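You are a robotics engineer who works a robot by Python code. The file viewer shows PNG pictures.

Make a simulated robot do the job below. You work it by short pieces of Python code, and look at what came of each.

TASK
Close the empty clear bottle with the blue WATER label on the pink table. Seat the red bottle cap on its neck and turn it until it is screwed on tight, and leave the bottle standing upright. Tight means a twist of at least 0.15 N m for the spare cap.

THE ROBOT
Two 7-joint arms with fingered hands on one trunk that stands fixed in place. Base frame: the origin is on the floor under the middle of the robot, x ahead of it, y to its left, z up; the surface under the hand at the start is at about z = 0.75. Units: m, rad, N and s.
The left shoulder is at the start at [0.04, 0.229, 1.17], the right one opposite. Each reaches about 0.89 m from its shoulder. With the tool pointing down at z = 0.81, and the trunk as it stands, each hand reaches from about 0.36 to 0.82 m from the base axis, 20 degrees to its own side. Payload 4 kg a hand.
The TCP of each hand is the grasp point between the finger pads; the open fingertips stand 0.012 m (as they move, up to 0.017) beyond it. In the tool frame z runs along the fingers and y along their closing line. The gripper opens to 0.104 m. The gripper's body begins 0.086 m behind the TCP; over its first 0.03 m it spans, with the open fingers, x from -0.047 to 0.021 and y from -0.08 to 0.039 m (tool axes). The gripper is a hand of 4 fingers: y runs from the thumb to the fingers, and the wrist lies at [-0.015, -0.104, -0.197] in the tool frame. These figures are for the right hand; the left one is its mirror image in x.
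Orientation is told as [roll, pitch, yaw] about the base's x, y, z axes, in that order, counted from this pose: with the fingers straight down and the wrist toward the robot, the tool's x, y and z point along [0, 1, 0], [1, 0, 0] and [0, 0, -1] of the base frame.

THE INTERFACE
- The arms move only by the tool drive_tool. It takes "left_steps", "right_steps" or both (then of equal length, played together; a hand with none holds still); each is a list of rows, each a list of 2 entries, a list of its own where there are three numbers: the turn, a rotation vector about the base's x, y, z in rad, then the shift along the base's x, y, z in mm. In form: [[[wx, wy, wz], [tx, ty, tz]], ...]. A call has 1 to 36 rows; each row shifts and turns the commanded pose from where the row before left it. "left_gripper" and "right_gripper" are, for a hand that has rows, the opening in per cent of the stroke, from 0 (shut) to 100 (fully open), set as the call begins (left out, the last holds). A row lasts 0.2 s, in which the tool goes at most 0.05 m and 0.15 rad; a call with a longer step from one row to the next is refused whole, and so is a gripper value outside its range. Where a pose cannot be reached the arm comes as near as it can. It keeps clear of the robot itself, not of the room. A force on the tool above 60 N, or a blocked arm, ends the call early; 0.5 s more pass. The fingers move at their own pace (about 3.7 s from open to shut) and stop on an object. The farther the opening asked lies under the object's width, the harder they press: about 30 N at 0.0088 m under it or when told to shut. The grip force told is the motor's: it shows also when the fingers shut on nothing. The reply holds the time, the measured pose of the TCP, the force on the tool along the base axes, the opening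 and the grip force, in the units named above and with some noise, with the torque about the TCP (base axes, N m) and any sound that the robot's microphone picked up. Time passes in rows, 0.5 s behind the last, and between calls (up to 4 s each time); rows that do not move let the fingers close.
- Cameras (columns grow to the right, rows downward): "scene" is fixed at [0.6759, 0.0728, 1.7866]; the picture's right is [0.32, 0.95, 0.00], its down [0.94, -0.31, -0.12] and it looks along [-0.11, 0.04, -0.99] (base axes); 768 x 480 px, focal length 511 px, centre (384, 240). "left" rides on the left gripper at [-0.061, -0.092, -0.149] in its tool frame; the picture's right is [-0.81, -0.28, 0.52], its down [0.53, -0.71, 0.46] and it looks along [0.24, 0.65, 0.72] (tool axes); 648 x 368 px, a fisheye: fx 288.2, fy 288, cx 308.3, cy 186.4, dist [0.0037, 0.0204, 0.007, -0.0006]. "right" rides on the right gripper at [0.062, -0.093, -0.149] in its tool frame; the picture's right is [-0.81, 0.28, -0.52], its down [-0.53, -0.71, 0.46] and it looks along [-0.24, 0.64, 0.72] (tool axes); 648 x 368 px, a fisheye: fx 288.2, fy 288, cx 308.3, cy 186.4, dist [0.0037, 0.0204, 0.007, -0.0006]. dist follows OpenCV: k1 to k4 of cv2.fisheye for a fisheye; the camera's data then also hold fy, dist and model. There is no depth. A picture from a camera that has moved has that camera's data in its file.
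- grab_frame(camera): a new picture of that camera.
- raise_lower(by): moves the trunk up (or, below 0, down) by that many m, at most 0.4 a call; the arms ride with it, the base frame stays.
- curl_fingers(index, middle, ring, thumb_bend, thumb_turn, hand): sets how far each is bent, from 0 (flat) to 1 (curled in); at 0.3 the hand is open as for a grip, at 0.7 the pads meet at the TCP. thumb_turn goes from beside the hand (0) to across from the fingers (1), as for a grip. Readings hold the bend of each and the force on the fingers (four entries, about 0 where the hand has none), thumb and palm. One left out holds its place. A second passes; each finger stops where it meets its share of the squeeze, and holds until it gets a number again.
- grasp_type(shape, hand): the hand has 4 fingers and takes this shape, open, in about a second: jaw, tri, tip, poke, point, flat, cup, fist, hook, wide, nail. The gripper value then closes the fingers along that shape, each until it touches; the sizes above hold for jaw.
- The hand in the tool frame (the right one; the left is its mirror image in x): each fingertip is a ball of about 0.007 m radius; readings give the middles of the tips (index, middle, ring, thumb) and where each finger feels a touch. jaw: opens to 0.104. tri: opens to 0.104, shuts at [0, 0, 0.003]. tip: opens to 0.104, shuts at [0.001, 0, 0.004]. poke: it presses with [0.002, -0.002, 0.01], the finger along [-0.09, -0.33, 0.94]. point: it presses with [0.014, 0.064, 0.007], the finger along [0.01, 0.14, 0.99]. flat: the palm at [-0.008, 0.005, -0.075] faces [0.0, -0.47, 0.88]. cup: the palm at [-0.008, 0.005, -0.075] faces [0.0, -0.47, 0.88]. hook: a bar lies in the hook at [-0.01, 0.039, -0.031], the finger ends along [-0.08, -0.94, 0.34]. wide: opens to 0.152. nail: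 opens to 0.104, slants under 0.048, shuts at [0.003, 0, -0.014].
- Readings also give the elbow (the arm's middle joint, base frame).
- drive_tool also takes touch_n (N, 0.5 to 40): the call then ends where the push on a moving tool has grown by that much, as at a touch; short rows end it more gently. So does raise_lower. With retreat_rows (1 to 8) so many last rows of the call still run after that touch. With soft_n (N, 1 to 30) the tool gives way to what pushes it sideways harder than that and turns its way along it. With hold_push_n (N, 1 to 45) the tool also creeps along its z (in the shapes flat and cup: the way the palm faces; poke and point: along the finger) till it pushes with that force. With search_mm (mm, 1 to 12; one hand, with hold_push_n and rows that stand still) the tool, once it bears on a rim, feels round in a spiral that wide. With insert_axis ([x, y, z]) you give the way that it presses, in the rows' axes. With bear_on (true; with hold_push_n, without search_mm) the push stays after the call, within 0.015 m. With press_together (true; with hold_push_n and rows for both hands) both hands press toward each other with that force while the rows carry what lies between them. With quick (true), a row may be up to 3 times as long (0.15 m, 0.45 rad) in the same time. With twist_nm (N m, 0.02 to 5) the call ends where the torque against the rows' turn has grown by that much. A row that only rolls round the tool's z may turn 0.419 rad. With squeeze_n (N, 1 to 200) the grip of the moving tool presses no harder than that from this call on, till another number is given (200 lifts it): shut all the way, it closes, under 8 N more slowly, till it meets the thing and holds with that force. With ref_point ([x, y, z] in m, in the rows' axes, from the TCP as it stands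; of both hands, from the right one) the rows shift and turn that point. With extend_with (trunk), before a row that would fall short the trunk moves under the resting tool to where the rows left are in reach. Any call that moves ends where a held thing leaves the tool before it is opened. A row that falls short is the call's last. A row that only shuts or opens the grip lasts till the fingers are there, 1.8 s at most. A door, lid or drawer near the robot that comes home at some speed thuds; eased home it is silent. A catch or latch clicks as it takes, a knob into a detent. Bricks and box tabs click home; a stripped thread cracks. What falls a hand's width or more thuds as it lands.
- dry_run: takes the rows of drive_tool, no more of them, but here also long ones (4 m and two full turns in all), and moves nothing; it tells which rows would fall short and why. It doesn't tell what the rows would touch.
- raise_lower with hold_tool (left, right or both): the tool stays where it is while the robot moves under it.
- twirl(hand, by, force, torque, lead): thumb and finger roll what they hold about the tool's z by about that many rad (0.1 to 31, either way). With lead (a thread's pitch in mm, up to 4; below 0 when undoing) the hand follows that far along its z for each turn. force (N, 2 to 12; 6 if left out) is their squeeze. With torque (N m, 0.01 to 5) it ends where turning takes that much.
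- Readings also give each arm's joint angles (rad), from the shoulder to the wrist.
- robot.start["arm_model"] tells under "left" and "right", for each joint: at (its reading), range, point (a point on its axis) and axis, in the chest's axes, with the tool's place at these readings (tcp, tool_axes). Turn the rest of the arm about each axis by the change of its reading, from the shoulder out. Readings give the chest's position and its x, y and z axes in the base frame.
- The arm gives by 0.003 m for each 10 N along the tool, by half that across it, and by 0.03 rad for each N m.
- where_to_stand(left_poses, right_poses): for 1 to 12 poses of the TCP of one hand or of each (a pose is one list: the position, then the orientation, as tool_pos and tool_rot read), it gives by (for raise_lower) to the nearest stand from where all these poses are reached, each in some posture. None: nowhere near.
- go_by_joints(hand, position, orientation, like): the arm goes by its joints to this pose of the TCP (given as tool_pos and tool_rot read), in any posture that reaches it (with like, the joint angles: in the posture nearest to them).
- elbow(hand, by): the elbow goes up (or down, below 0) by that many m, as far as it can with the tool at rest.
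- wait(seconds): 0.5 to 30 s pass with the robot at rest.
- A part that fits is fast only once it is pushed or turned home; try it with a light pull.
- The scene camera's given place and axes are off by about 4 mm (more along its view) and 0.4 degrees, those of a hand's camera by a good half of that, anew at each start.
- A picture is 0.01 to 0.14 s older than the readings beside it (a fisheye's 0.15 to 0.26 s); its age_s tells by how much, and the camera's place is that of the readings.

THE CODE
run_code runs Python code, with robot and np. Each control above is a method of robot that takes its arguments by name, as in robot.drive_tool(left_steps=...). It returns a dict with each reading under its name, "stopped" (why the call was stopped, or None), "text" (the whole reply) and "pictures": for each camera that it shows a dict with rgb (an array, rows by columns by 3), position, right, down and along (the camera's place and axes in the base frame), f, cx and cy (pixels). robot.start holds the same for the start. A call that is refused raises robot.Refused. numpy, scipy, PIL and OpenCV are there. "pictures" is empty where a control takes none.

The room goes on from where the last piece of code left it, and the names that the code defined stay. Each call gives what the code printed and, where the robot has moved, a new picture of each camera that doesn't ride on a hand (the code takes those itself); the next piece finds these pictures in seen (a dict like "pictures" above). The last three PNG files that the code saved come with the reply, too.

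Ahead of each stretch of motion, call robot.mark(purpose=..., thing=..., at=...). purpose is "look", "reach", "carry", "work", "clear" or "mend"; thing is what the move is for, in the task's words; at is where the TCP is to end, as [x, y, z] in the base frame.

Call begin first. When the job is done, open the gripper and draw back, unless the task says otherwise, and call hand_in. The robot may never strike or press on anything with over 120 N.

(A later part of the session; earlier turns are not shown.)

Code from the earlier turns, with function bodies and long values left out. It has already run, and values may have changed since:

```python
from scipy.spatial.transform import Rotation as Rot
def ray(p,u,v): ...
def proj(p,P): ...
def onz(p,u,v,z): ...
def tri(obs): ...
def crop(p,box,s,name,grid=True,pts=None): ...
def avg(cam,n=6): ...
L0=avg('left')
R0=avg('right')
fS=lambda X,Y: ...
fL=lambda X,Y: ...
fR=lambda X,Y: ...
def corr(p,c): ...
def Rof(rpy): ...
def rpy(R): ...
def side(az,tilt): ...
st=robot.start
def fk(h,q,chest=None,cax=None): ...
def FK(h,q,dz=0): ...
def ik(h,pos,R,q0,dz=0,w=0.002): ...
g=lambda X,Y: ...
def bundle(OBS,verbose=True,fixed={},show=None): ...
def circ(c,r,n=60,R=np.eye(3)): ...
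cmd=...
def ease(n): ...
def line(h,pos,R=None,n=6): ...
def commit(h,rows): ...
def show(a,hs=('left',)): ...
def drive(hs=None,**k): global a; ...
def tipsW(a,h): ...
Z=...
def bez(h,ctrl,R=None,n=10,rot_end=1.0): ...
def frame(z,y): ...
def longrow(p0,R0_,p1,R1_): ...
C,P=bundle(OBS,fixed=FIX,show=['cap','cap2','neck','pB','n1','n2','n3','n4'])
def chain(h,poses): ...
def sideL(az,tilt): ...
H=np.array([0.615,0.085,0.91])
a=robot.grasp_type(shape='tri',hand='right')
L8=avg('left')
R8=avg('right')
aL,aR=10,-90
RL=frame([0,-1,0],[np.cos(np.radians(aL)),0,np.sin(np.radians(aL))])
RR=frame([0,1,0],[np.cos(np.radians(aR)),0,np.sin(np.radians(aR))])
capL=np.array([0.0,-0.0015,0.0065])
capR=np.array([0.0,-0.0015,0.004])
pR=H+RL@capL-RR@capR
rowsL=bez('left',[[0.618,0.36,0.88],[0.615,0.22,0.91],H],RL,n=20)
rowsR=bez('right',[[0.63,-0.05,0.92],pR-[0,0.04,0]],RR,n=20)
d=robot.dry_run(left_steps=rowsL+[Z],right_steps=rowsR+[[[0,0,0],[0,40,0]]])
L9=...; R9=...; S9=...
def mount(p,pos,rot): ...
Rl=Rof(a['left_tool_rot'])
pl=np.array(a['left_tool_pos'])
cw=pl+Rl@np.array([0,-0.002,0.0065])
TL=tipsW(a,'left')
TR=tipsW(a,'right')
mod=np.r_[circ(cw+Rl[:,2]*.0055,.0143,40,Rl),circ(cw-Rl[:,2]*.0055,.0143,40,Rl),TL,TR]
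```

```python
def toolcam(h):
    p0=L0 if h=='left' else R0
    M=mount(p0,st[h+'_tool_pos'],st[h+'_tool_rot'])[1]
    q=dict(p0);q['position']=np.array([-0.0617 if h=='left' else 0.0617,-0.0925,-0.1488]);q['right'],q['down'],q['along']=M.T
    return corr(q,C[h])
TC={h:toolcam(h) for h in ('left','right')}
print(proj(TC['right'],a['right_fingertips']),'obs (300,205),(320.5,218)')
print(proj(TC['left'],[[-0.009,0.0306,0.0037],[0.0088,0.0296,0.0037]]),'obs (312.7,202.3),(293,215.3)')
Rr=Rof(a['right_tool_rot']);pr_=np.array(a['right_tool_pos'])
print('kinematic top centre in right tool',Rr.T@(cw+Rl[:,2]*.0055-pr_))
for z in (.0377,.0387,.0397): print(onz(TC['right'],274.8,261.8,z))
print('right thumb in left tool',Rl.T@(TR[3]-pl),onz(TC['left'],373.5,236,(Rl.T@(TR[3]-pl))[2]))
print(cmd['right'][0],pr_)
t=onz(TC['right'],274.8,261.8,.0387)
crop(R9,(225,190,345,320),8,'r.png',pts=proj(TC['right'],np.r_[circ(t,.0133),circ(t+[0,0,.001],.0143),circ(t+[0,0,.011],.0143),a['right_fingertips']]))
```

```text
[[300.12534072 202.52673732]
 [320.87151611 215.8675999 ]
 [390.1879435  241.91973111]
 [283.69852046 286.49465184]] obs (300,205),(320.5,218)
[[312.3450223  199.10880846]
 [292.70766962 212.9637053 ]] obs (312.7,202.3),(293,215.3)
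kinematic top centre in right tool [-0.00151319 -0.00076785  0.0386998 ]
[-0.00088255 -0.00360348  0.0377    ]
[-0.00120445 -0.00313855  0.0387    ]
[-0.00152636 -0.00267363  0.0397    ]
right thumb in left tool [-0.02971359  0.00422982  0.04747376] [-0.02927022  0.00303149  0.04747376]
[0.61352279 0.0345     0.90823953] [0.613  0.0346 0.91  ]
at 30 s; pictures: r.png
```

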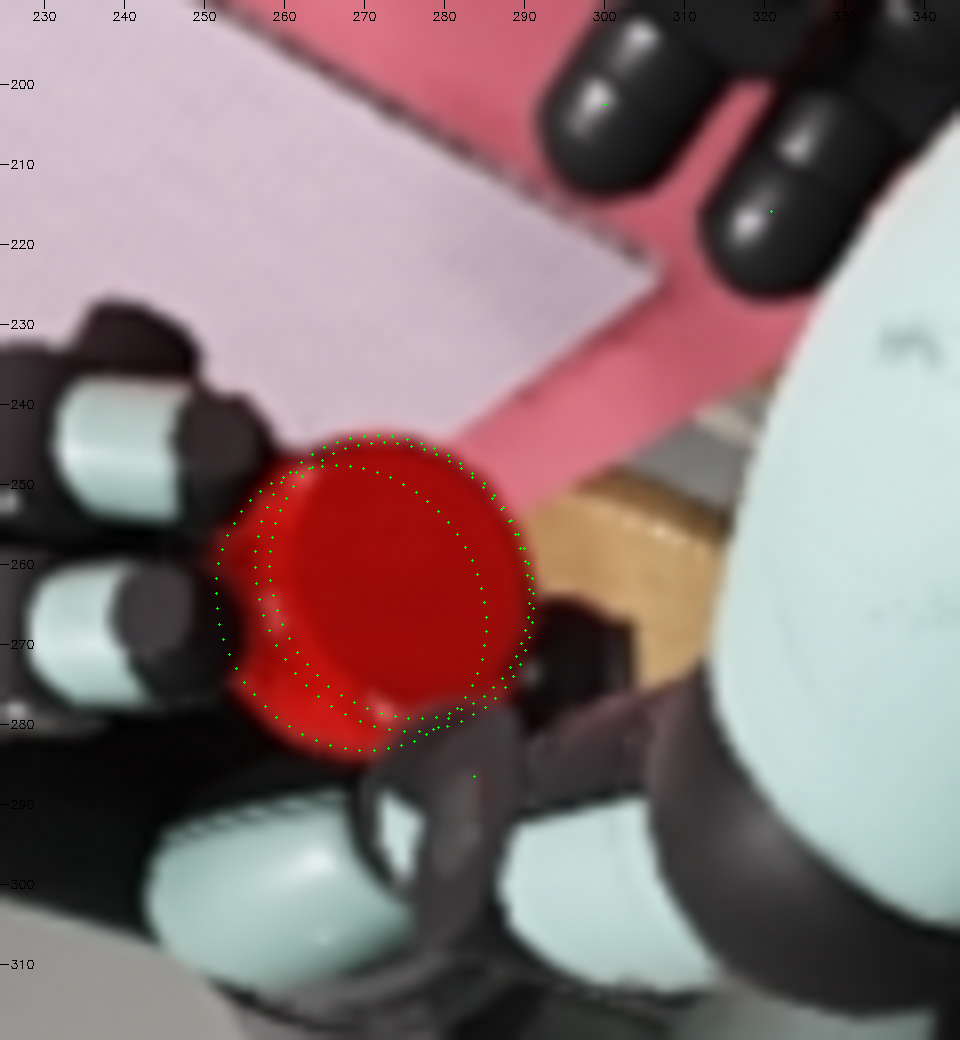

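```python
for h in TC: TC[h]['cy']=186.4+2.4
tgt=cmd['right'][0]+[-0.0015,0.040,-0.0005]
robot.mark(purpose='mend',thing='red bottle cap',at=tgt.tolist())
drive(hs=('left','right'),right_steps=line('right',tgt,n=9),touch_n=3)
L10=avg('left');R10=avg('right');S10=avg('scene')
t=np.array([0,-0.0018,-0.0013])
crop(R10,(240,180,360,310),8,'r.png',pts=proj(TC['right'],np.r_[circ(t+[0,0,.001],.0143),circ(t+[0,0,.011],.0143),a['right_fingertips']]))
crop(L10,(270,180,390,310),8,'l.png');crop(S10,(330,235,400,295),14,'a.png')
```

```text
stopped: None
time_s: 32.0
left_tool_pos: [0.6134, 0.0855, 0.9108]
left_tool_rot: [-1.577, -0.172, 0.002]
left_wrist_force: [0.9, 0.6, -0.1]
left_ft_torque: [-0.02, 0.02, -0.01]
left_width: 0.024
left_grasp_force: 4.9
left_shape: tri
left_bend: [0.62, 0.62, 1.0, 0.59, 1.0]
left_finger forces: [1.6, 3.2, 0.0, 0.1, 4.7, 0.0]
left_fingertips: [[-0.009, 0.0169, 0.0041], [0.0079, 0.0176, 0.0039], [0.0247, -0.0048, -0.064], [-0.0002, -0.0223, 0.0035]]
left_touch: [[-0.0065, 0.0118, 0.0039], [0.007, 0.0131, 0.0044], -, [-0.0001, -0.0162, 0.0031]]
left_joint angles: [0.401, 0.396, -0.374, 1.393, 2.154, -0.663, -0.168]
left_elbow: [0.1938, 0.3536, 0.8863]
right_tool_pos: [0.6102, 0.0747, 0.9098]
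right_tool_rot: [-0.425, 1.568, -1.991]
right_wrist_force: [0.1, 0.1, -0.1]
right_ft_torque: [0.03, -0.04, -0.02]
right_width: 0.0458
right_grasp_force: 0.0
right_shape: tri
right_bend: [0.52, 0.53, 0.95, 0.51, 1.0]
right_finger forces: [0.0, 0.0, 0.1, 0.1, 0.0, 0.1]
right_fingertips: [[0.0086, 0.03, 0.0043], [-0.0094, 0.0294, 0.0037], [-0.0253, -0.0069, -0.0549], [-0.0006, -0.0312, 0.0033]]
right_joint angles: [1.119, 0.379, -1.241, 1.244, -1.272, 0.962, -1.028]
right_elbow: [0.3405, -0.3287, 1.0352]
right joints allow a turn about the tool's z of: [0.698, -2.618]
chest position: [0.0158, 0.0003, 1.1716]
at 32 s; pictures: scene, r.png, l.png, a.png
```

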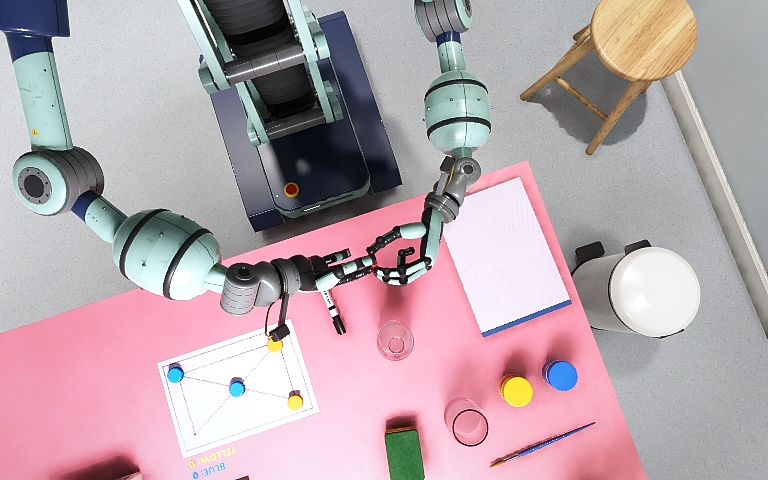

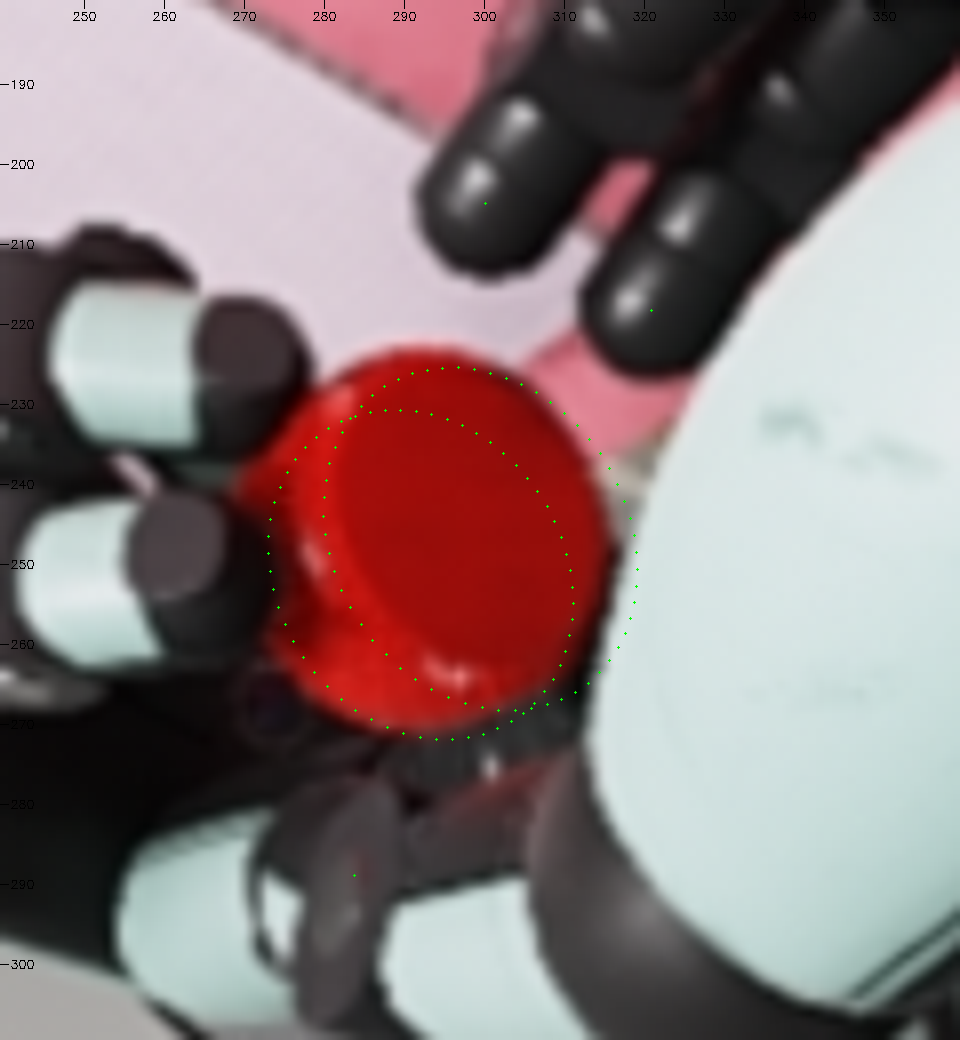

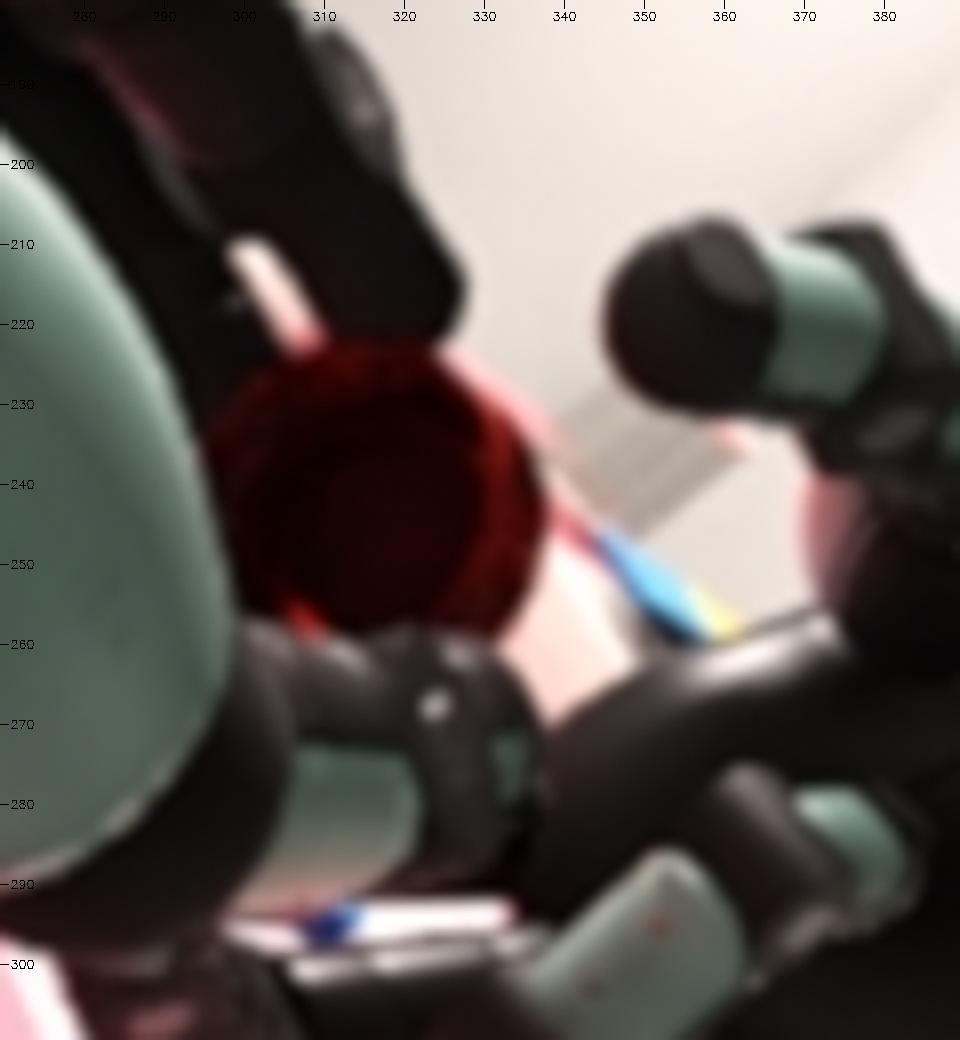

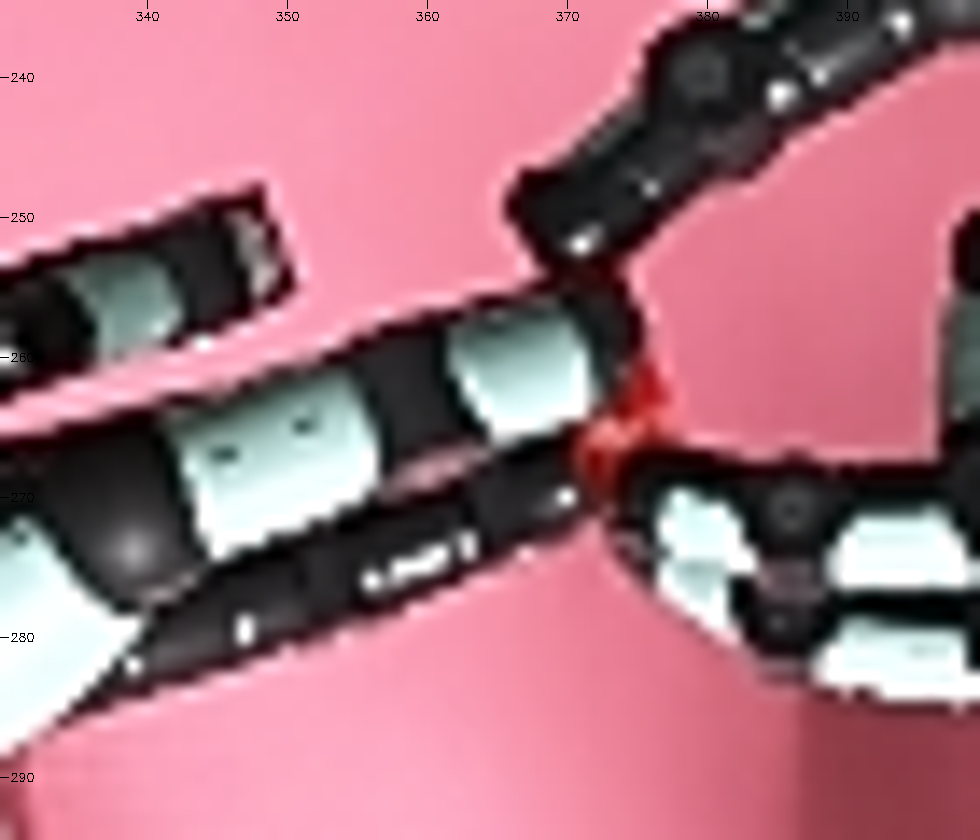

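```python
print(onz(TC['right'],296.8,244.2,-0.0013))
drive(hs=('left','right'),right_steps=[[[0,0,0],[1.7,0,0]]]+[Z]*6,right_gripper=0,squeeze_n=5)
L11=avg('left');R11=avg('right');S11=avg('scene')
crop(R11,(240,180,360,310),8,'r.png',pts=proj(TC['right'],np.r_[circ(t+[0,0,.001],.0143),circ(t+[0,0,.011],.0143),a['right_fingertips']]))
crop(L11,(270,180,390,310),8,'l.png');crop(S11,(330,235,400,295),14,'a.png')
```

```text
[ 0.00305986 -0.00226348 -0.0013    ]
stopped: None
time_s: 33.9
left_tool_pos: [0.6134, 0.0854, 0.911]
left_tool_rot: [-1.577, -0.172, 0.002]
left_wrist_force: [-1.1, 0.6, 0.3]
left_mean force: [-0.13, 0.18, 0.25]
left_ft_torque: [-0.01, -0.01, 0.05]
left_width: 0.024
left_grasp_force: 5.4
left_shape: tri
left_bend: [0.62, 0.62, 1.0, 0.59, 1.0]
left_finger forces: [1.9, 3.1, 0.0, 0.1, 4.7, 0.1]
left_fingertips: [[-0.009, 0.0169, 0.0041], [0.0079, 0.0176, 0.0039], [0.0247, -0.0048, -0.064], [-0.0002, -0.0223, 0.0035]]
left_touch: [[-0.0072, 0.0125, 0.0049], [0.0064, 0.0134, 0.0044], -, [0.0003, -0.0152, 0.0031]]
left_joint angles: [0.401, 0.396, -0.374, 1.393, 2.154, -0.663, -0.168]
left_elbow: [0.1938, 0.3536, 0.8863]
right_tool_pos: [0.6125, 0.0731, 0.9079]
right_tool_rot: [-0.401, 1.567, -1.968]
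right_wrist_force: [-0.3, 0.3, 0.4]
right_mean force: [0.12, -0.35, -0.11]
right_ft_torque: [-0.01, 0.01, 0.0]
right_width: 0.0231
right_grasp_force: 5.3
right_shape: tri
right_bend: [0.62, 0.62, 0.99, 0.59, 1.0]
right_finger forces: [2.5, 2.5, 0.0, 0.1, 4.2, 0.1]
right_fingertips: [[0.0086, 0.0166, 0.0038], [-0.0089, 0.0167, 0.0042], [-0.0243, -0.0069, -0.0613], [-0.0003, -0.0215, 0.0031]]
right_touch: [[0.0069, 0.0124, 0.0041], [-0.0064, 0.0116, 0.0037], -, [0.0003, -0.0166, 0.0031]]
right_joint angles: [1.119, 0.374, -1.239, 1.23, -1.269, 0.967, -1.037]
right_elbow: [0.3427, -0.3281, 1.0345]
right joints allow a turn about the tool's z of: [0.698, -2.618]
chest position: [0.0157, 0.0002, 1.1716]
at 34 s; pictures: scene, r.png, l.png, a.png
```

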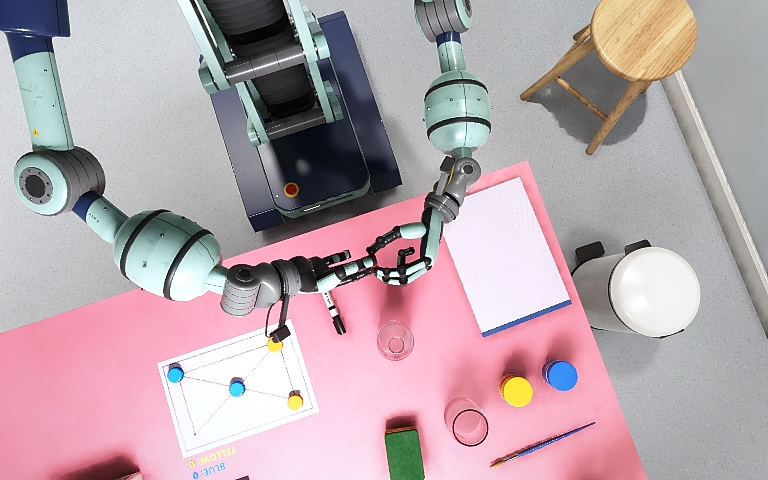

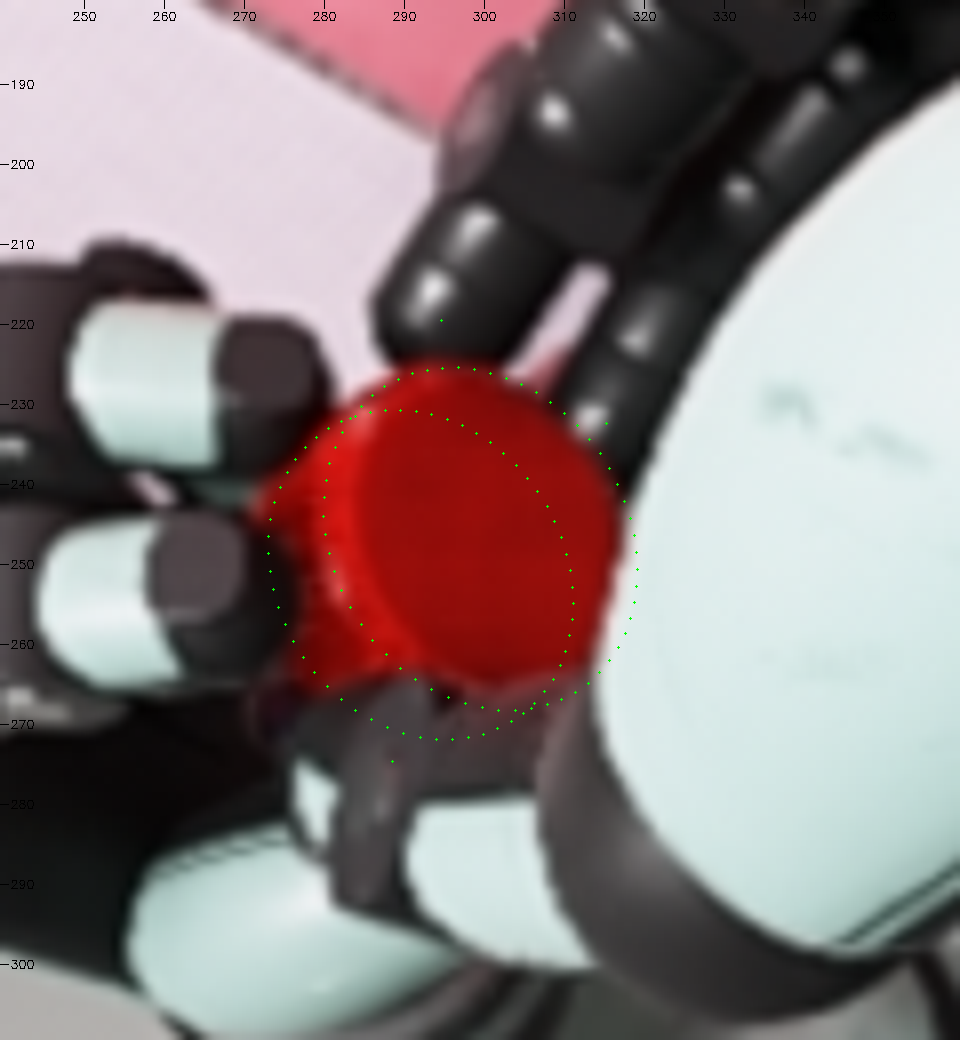

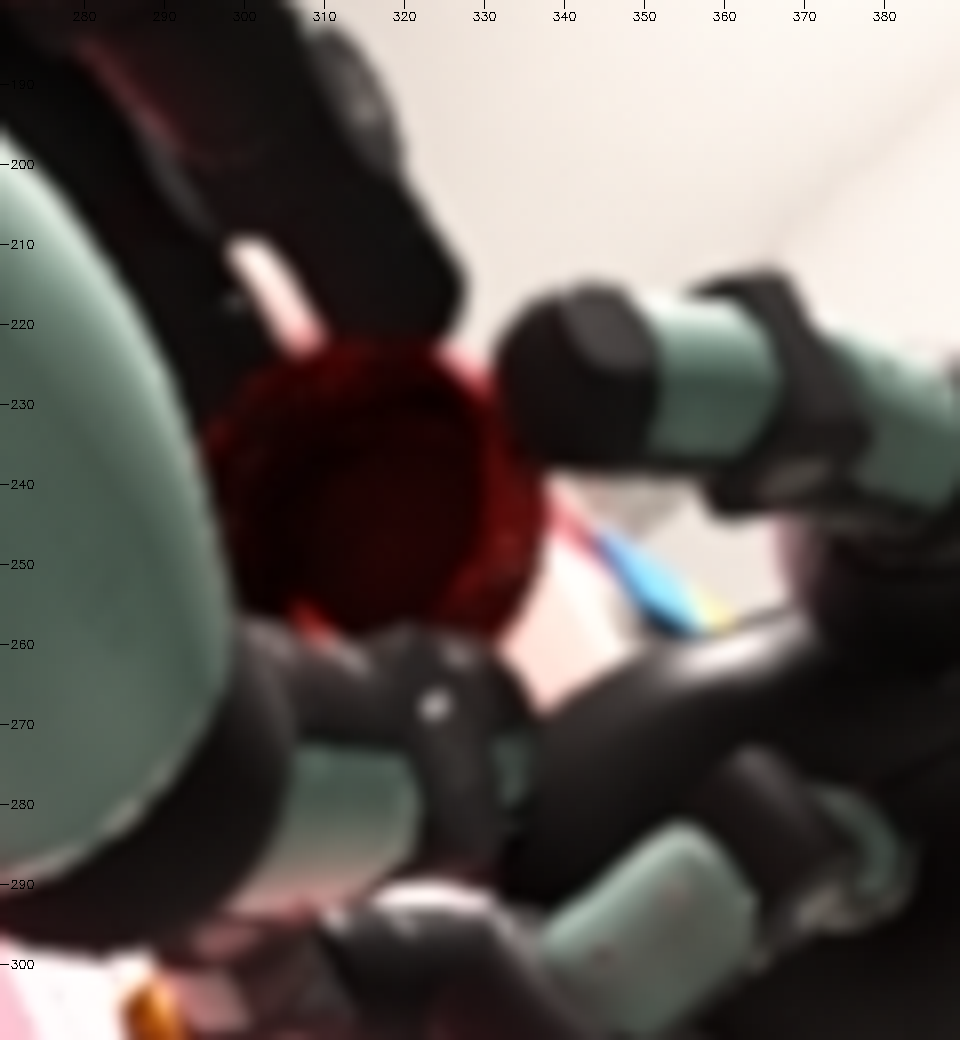

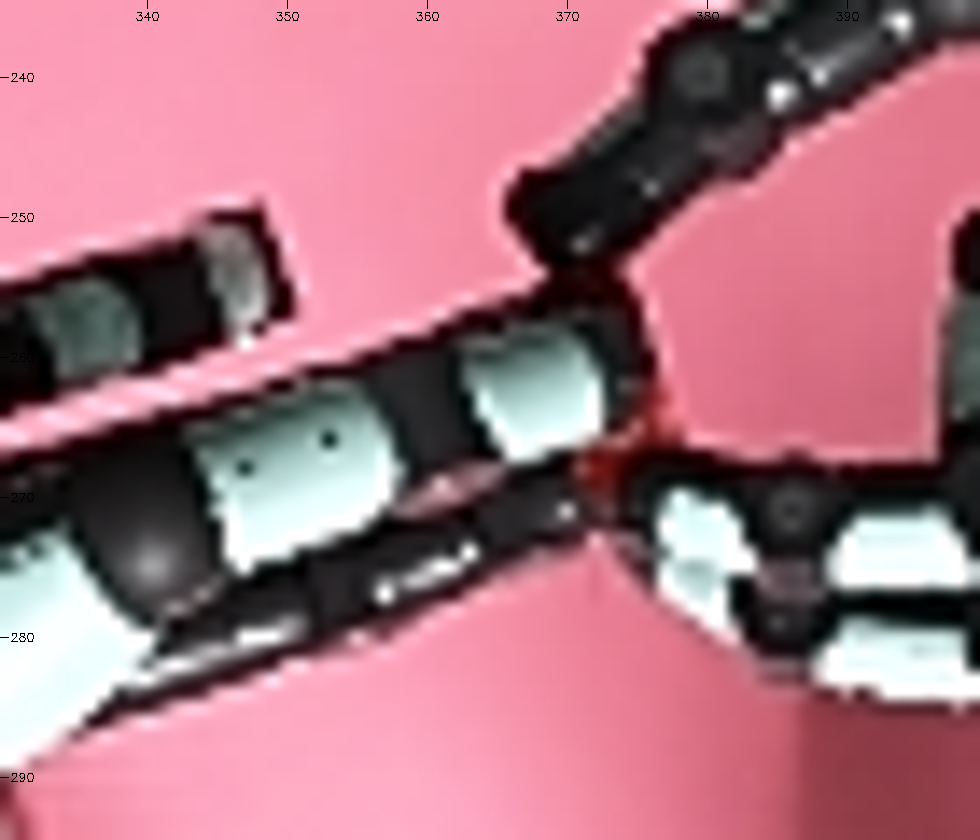

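```python
azL=-62
RS=sideL(azL,12);dh=np.array([np.cos(np.radians(azL)),np.sin(np.radians(azL)),0])
GL=np.array([0.750,0.0713,0.865])+0.002*dh;preL=GL-0.07*RS[:,2]
rows=[Z]*3+bez('left',[[0.615,0.16,0.91],[0.66,0.20,0.895],preL],RS,n=13)
d=robot.dry_run(left_steps=rows+[[[0,0,0],((GL-preL)*1000).tolist()],[[0,0,0],[-35,-18,0]]]);print(d['text'])
if d['text'].startswith('every row'):
    robot.mark(purpose='reach',thing='clear bottle with the blue WATER label',at=GL.tolist())
    drive(hs=('left','right'),left_steps=rows,left_gripper=100)
    L12=avg('left');R12=avg('right');S12=avg('scene')
    crop(R12,(240,180,360,310),8,'r.png',pts=proj(TC['right'],np.r_[circ(t+[0,0,.001],.0143),circ(t+[0,0,.011],.0143),a['right_fingertips']]))
    crop(L12,(0,0,648,368),2,'l.png',False)
```

```text
every row is in reach
left fingertips at the last pose, as now bent (base frame): [[0.733, 0.055, 0.873], [0.732, 0.058, 0.857], [0.679, 0.109, 0.854], [0.697, 0.039, 0.865]]
stopped: None
time_s: 40.2
left_tool_pos: [0.7182, 0.1307, 0.8806]
left_tool_rot: [-1.365, 0.005, 0.489]
left_wrist_force: [0.6, -1.0, 0.2]
left_ft_torque: [0.01, 0.0, -0.01]
left_width: 0.0977
left_grasp_force: 0.1
left_shape: tri
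left_bend: [0.33, 0.3, 0.95, 0.33, 0.97]
left_finger forces: [0.0, 0.0, 0.0, 0.0, 0.0, 0.1]
left_fingertips: [[-0.0087, 0.0542, 0.0038], [0.0084, 0.0584, 0.004], [0.0249, -0.0071, -0.0559], [-0.0002, -0.0609, 0.0018]]
left_joint angles: [0.948, 0.696, -1.353, 1.386, 2.313, 0.291, 0.325]
left_elbow: [0.2719, 0.4273, 1.0116]
right_tool_pos: [0.6125, 0.0733, 0.9081]
right_tool_rot: [-0.422, 1.568, -1.989]
right_wrist_force: [-0.5, -0.2, 0.0]
right_ft_torque: [-0.02, -0.01, 0.01]
right_width: 0.0235
right_grasp_force: 5.1
right_shape: tri
right_bend: [0.62, 0.62, 1.0, 0.59, 1.0]
right_finger forces: [2.7, 2.5, 0.1, 0.0, 5.1, 0.1]
right_fingertips: [[0.0086, 0.0166, 0.0038], [-0.0089, 0.0167, 0.0042], [-0.025, -0.0051, -0.0644], [-0.0003, -0.0215, 0.0031]]
right_touch: [[0.0056, 0.0117, 0.0034], [-0.007, 0.0119, 0.0037], -, [-0.0001, -0.0155, 0.0027]]
right_joint angles: [1.121, 0.374, -1.239, 1.232, -1.269, 0.967, -1.035]
right_elbow: [0.3427, -0.3281, 1.0345]
left joints allow a turn about the tool's z of: [0.0, -0.349]
chest position: [0.0158, 0.0002, 1.1711]
at 41 s; pictures: scene, r.png, l.png
```

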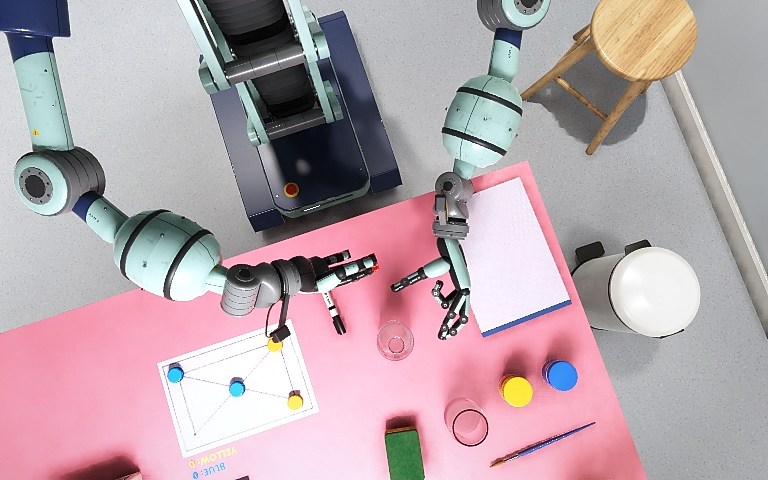

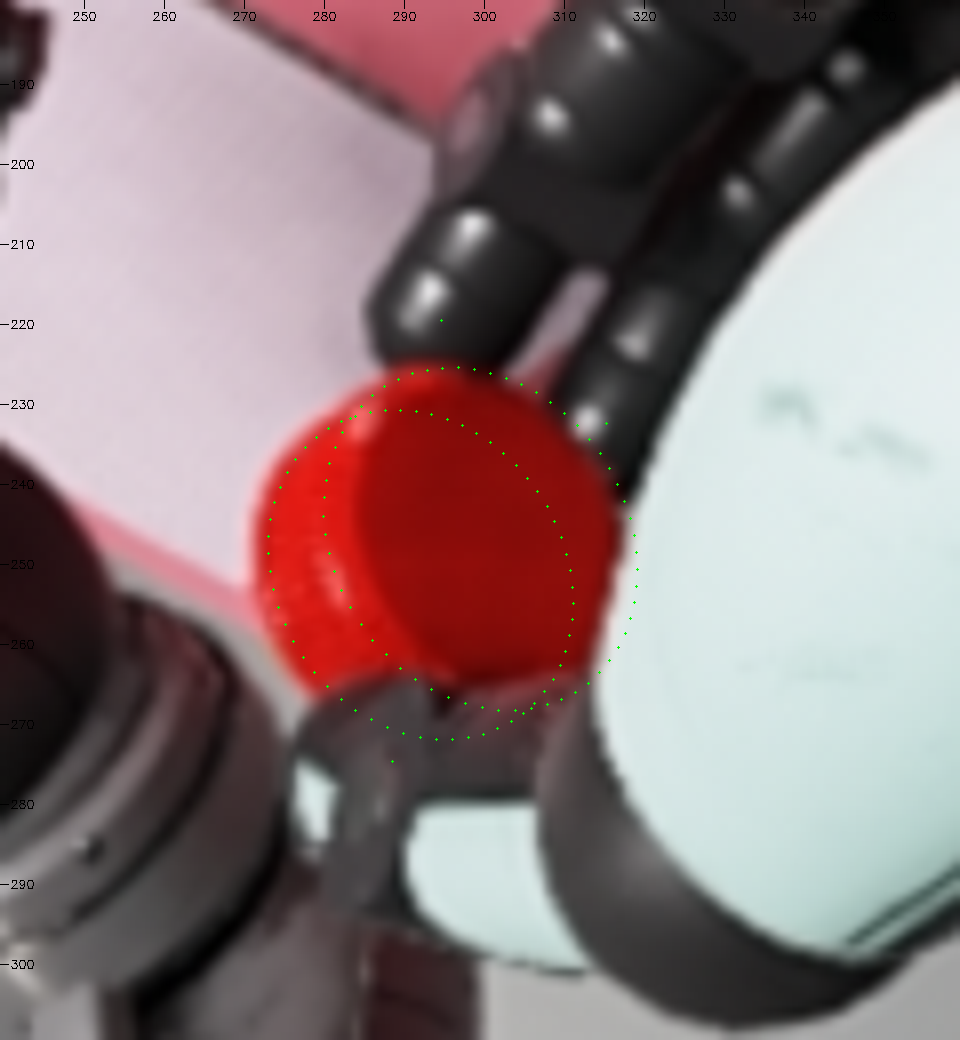

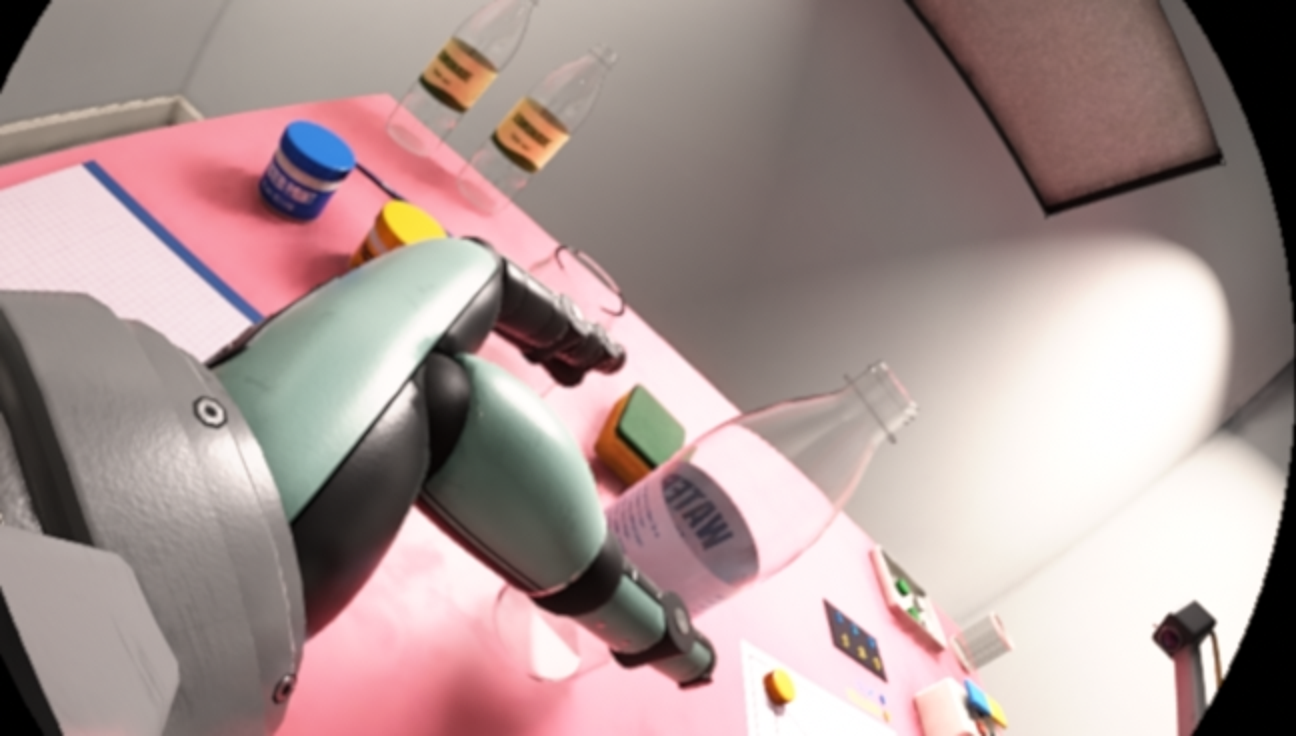

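```python
n=P['neck'];print(n)
mod=np.concatenate([circ([n[0],n[1],z],r_,40) for z,r_ in ((0.871,.032),(n[2],.0125),(n[2]-0.012,.0165))])
crop(L12,(400,160,480,240),12,'l.png',pts=proj(corr(L12,C['left']),mod))
u,v=proj(corr(R12,C['right']),n)[0];print(u,v);u=int(u);v=int(v)
crop(R12,(max(0,u-40),v-45,max(0,u-40)+90,v+35),11,'r.png',pts=proj(corr(R12,C['right']),mod))
crop(S12,(365,310,425,370),14,'a.png',pts=proj(corr(S12,C['scene']),mod))
for az,tilt in ((-62,12),(-55,12),(-62,5),(-70,5),(-55,5),(-75,15)):
    R_=sideL(az,tilt);q=np.array(a['left_joint angles']);p0,Ra=cmd['left'];w=Rot.from_matrix(R_@Ra.T).as_rotvec();out=[]
    for s in np.linspace(0,1,6): q,e=ik('left',p0+(GL-p0)*s,Rot.from_rotvec(w*s).as_matrix()@Ra,q);out.append(round(q[5],2))
    q1=q.copy()
    for s in np.linspace(0,1,4): q,e=ik('left',GL+np.array([-.035,-.018,0])*s,R_,q);out.append(round(q[5],2))
    print(az,tilt,np.array(out),np.round(q1,2),np.round(q,2))
```

```text
[0.7501142  0.07133128 0.96547482]
52.13889085543468 189.59308429778935
-62 12 [0.3  0.3  0.3  0.3  0.3  0.29 0.29 0.34 0.38 0.43] [ 0.97  0.49 -1.36  1.18  2.29  0.29  0.32] [ 0.98  0.54 -1.45  1.35  2.42  0.43  0.22]
-55 12 [0.3  0.34 0.39 0.42 0.46 0.49 0.49 0.53 0.57 0.61] [ 1.    0.48 -1.44  1.24  2.48  0.49  0.2 ] [ 0.98  0.52 -1.47  1.39  2.53  0.61  0.13]
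-62 5 [0.3  0.28 0.26 0.24 0.22 0.24 0.24 0.28 0.32 0.36] [ 0.84  0.43 -1.15  1.1   1.75  0.24  0.74] [ 0.83  0.49 -1.24  1.28  2.06  0.36  0.46]
-70 5 [ 0.3   0.22  0.11 -0.06 -0.18 -0.28 -0.28 -0.23 -0.17 -0.11] [ 0.66  0.24 -0.54  0.99  2.06 -0.28 -0.07] [ 0.61  0.34 -0.7   1.19  2.04 -0.11  0.08]
-55 5 [0.3  0.33 0.36 0.39 0.41 0.44 0.44 0.48 0.51 0.55] [ 0.88  0.44 -1.27  1.17  2.14  0.44  0.43] [ 0.85  0.48 -1.3   1.33  2.26  0.55  0.31]
-75 15 [ 0.3   0.22  0.12  0.01 -0.1  -0.2  -0.2  -0.14 -0.07  0.01] [ 0.86  0.41 -0.97  1.01  2.14 -0.2   0.13] [ 0.91  0.52 -1.22  1.22  2.18  0.01  0.26]
at 41 s; pictures: l.png, r.png, a.png
```

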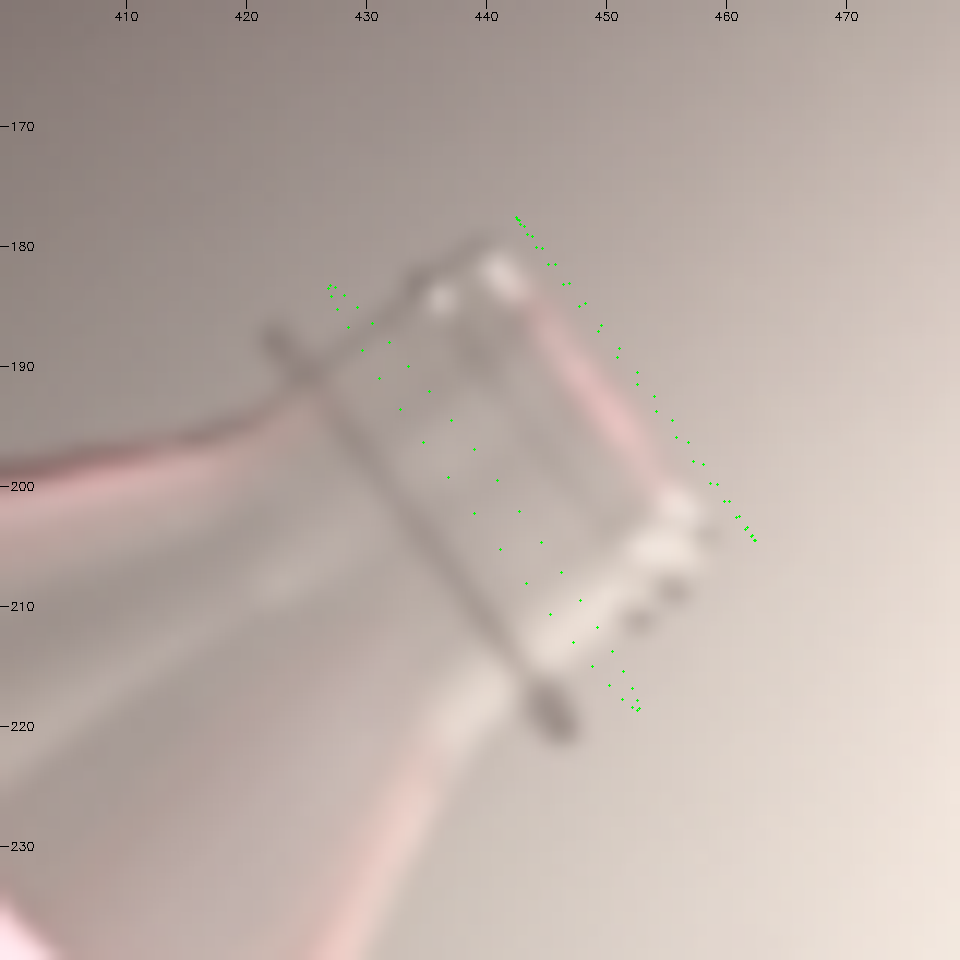

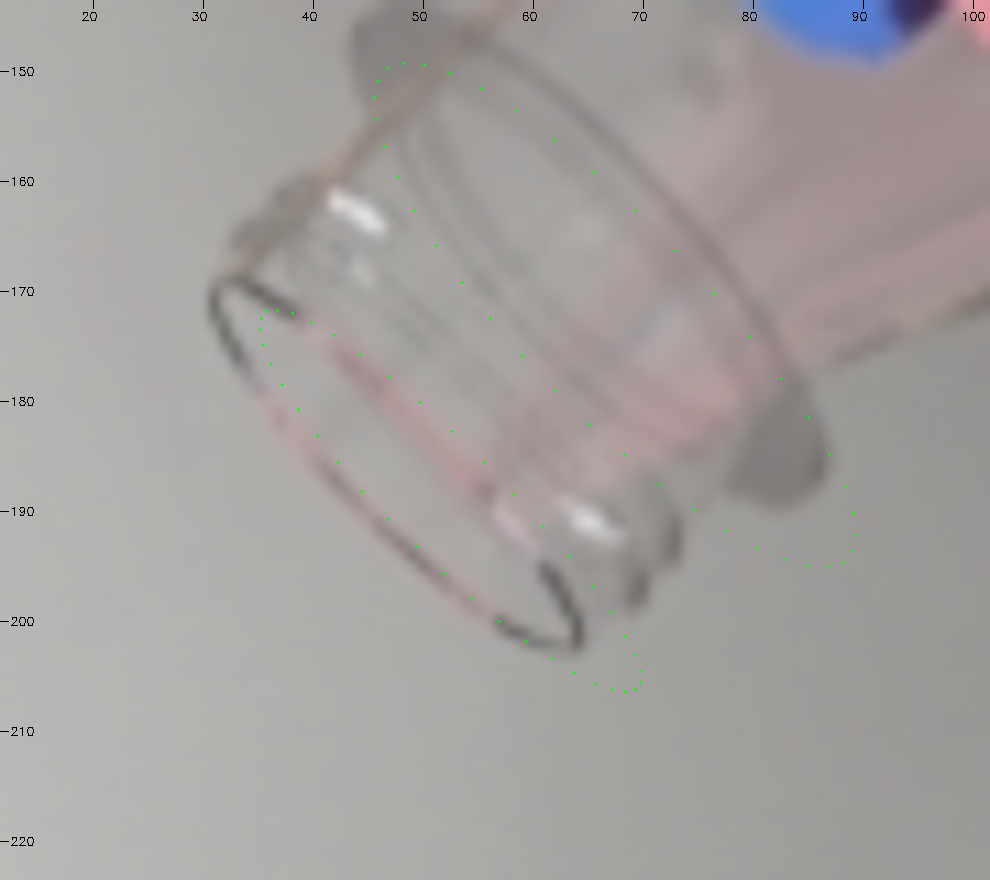

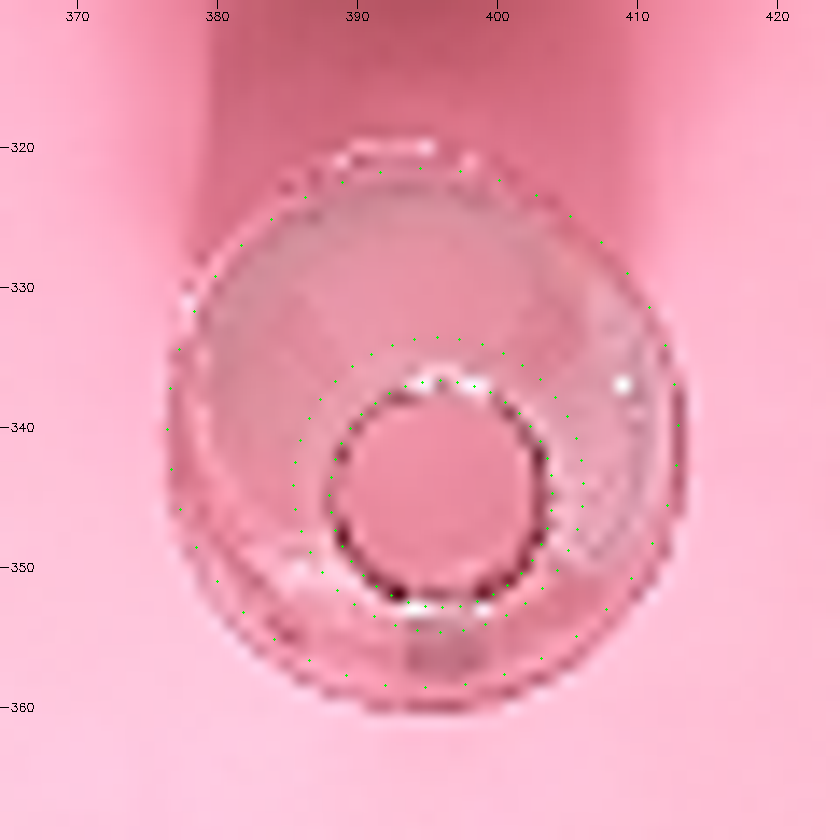

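```python
azL=-57
RS=sideL(azL,12);dh=np.array([np.cos(np.radians(azL)),np.sin(np.radians(azL)),0])
GL=np.array([0.7503,0.0708,0.863])+0.003*dh
rowsL=line('left',GL,RS,n=20)
rowsR=bez('right',[[0.615,0.045,0.95],[0.655,0.02,1.0]],Rof([0,0,0.35]),n=20)
print(max(np.linalg.norm(r[0]) for r in rowsR))
d=robot.dry_run(left_steps=rowsL+[[[0,0,0],[-35,-18,0]],Z,Z],right_steps=rowsR+[Z,[[0,0,0.2],[60,33,-30]],[[0,0,-1.1],[0,0,0]]]);print(d['text'])
```

```text
0.15246112569427414
every row is in reach
left fingertips at the last pose, as now bent (base frame): [[0.765, 0.075, 0.871], [0.767, 0.081, 0.855], [0.678, 0.097, 0.85], [0.667, 0.016, 0.863]]
right fingertips at the last pose, as now bent (base frame): [[0.733, 0.051, 0.968], [0.723, 0.036, 0.968], [0.697, 0.033, 1.036], [0.696, 0.064, 0.968]]
at 43 s; pictures: scene
```

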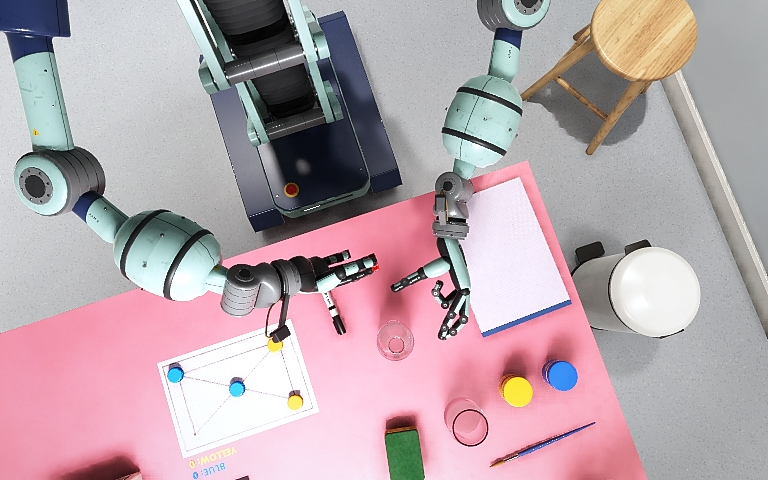

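```python
rowsL=line('left',GL,RS,n=22)
rowsR=bez('right',[[0.615,0.045,0.95],[0.655,0.02,1.0]],Rof([0,0,0.35]),n=22)
robot.mark(purpose='reach',thing='clear bottle with the blue WATER label',at=GL.tolist())
a=robot.grasp_type(shape='jaw',hand='left');print(a['left_fingertips'],a['right_touch'])
drive(left_steps=rowsL,right_steps=rowsR,left_gripper=85)
L13=avg('left');R13=avg('right');S13=avg('scene')
print(tipsW(a,'left'))
crop(R13,(0,0,648,368),2,'r.png',False,pts=proj(corr(R13,C['right']),mod));crop(L13,(0,0,648,368),2,'l.png',False,pts=proj(corr(L13,C['left']),mod))
crop(S13,(335,270,475,400),7,'a.png')
```

```text
[[-0.006, 0.0538, 0.0038], [0.0103, 0.0592, 0.0045], [0.0268, 0.0516, 0.0021], [-0.0009, -0.0599, 0.0014]] [[0.0065, 0.0124, 0.0046], [-0.0072, 0.0115, 0.0044], None, [-0.0016, -0.0157, 0.0025]]
stopped: None
time_s: 49.2
left_tool_pos: [0.752, 0.0677, 0.8637]
left_tool_rot: [-1.363, -0.002, 0.577]
left_wrist_force: [0.4, 0.9, -0.1]
left_ft_torque: [-0.01, -0.02, 0.0]
left_width: 0.0892
left_grasp_force: 0.0
left_shape: jaw
left_bend: [0.36, 0.36, 0.36, 0.36, 0.98]
left_finger forces: [0.1, 0.1, 0.0, 0.0, 0.1, 0.0]
left_fingertips: [[-0.0068, 0.0516, 0.0044], [0.0111, 0.0505, 0.0043], [0.0271, 0.0521, 0.0001], [-0.0008, -0.0519, 0.0025]]
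left_joint angles: [1.005, 0.485, -1.443, 1.222, 2.431, 0.447, 0.248]
left_elbow: [0.3104, 0.3625, 1.0026]
right_tool_pos: [0.6538, 0.0172, 1.0012]
right_tool_rot: [0.002, 0.003, 0.349]
right_wrist_force: [-0.9, 0.5, -0.6]
right_ft_torque: [0.0, -0.02, 0.01]
right_width: 0.0248
right_grasp_force: 5.2
right_shape: tri
right_bend: [0.62, 0.63, 1.0, 0.58, 1.0]
right_finger forces: [2.2, 2.6, 0.1, 0.1, 4.6, 0.1]
right_fingertips: [[0.0086, 0.0166, 0.0038], [-0.0085, 0.0173, 0.0038], [-0.025, -0.0051, -0.0644], [-0.0003, -0.0215, 0.0031]]
right_touch: [[0.0067, 0.0115, 0.0034], [-0.0073, 0.0117, 0.0044], -, [0.0003, -0.0159, 0.0032]]
right_joint angles: [1.655, 0.295, -1.587, 1.403, -1.979, 1.134, -2.278]
right_elbow: [0.3768, -0.3016, 1.1992]
left joints allow a turn about the tool's z of: [0.175, -0.175]
right joints allow a turn about the tool's z of: [1.571, -0.349]
chest position: [0.0159, 0.0002, 1.1713]
[[0.79835029 0.09105803 0.86954917]
 [0.79538984 0.09365404 0.8520527 ]
 [0.79271306 0.10075377 0.8372666 ]
 [0.70992657 0.03719918 0.86386323]]
at 49 s; pictures: scene, r.png, l.png, a.png
```

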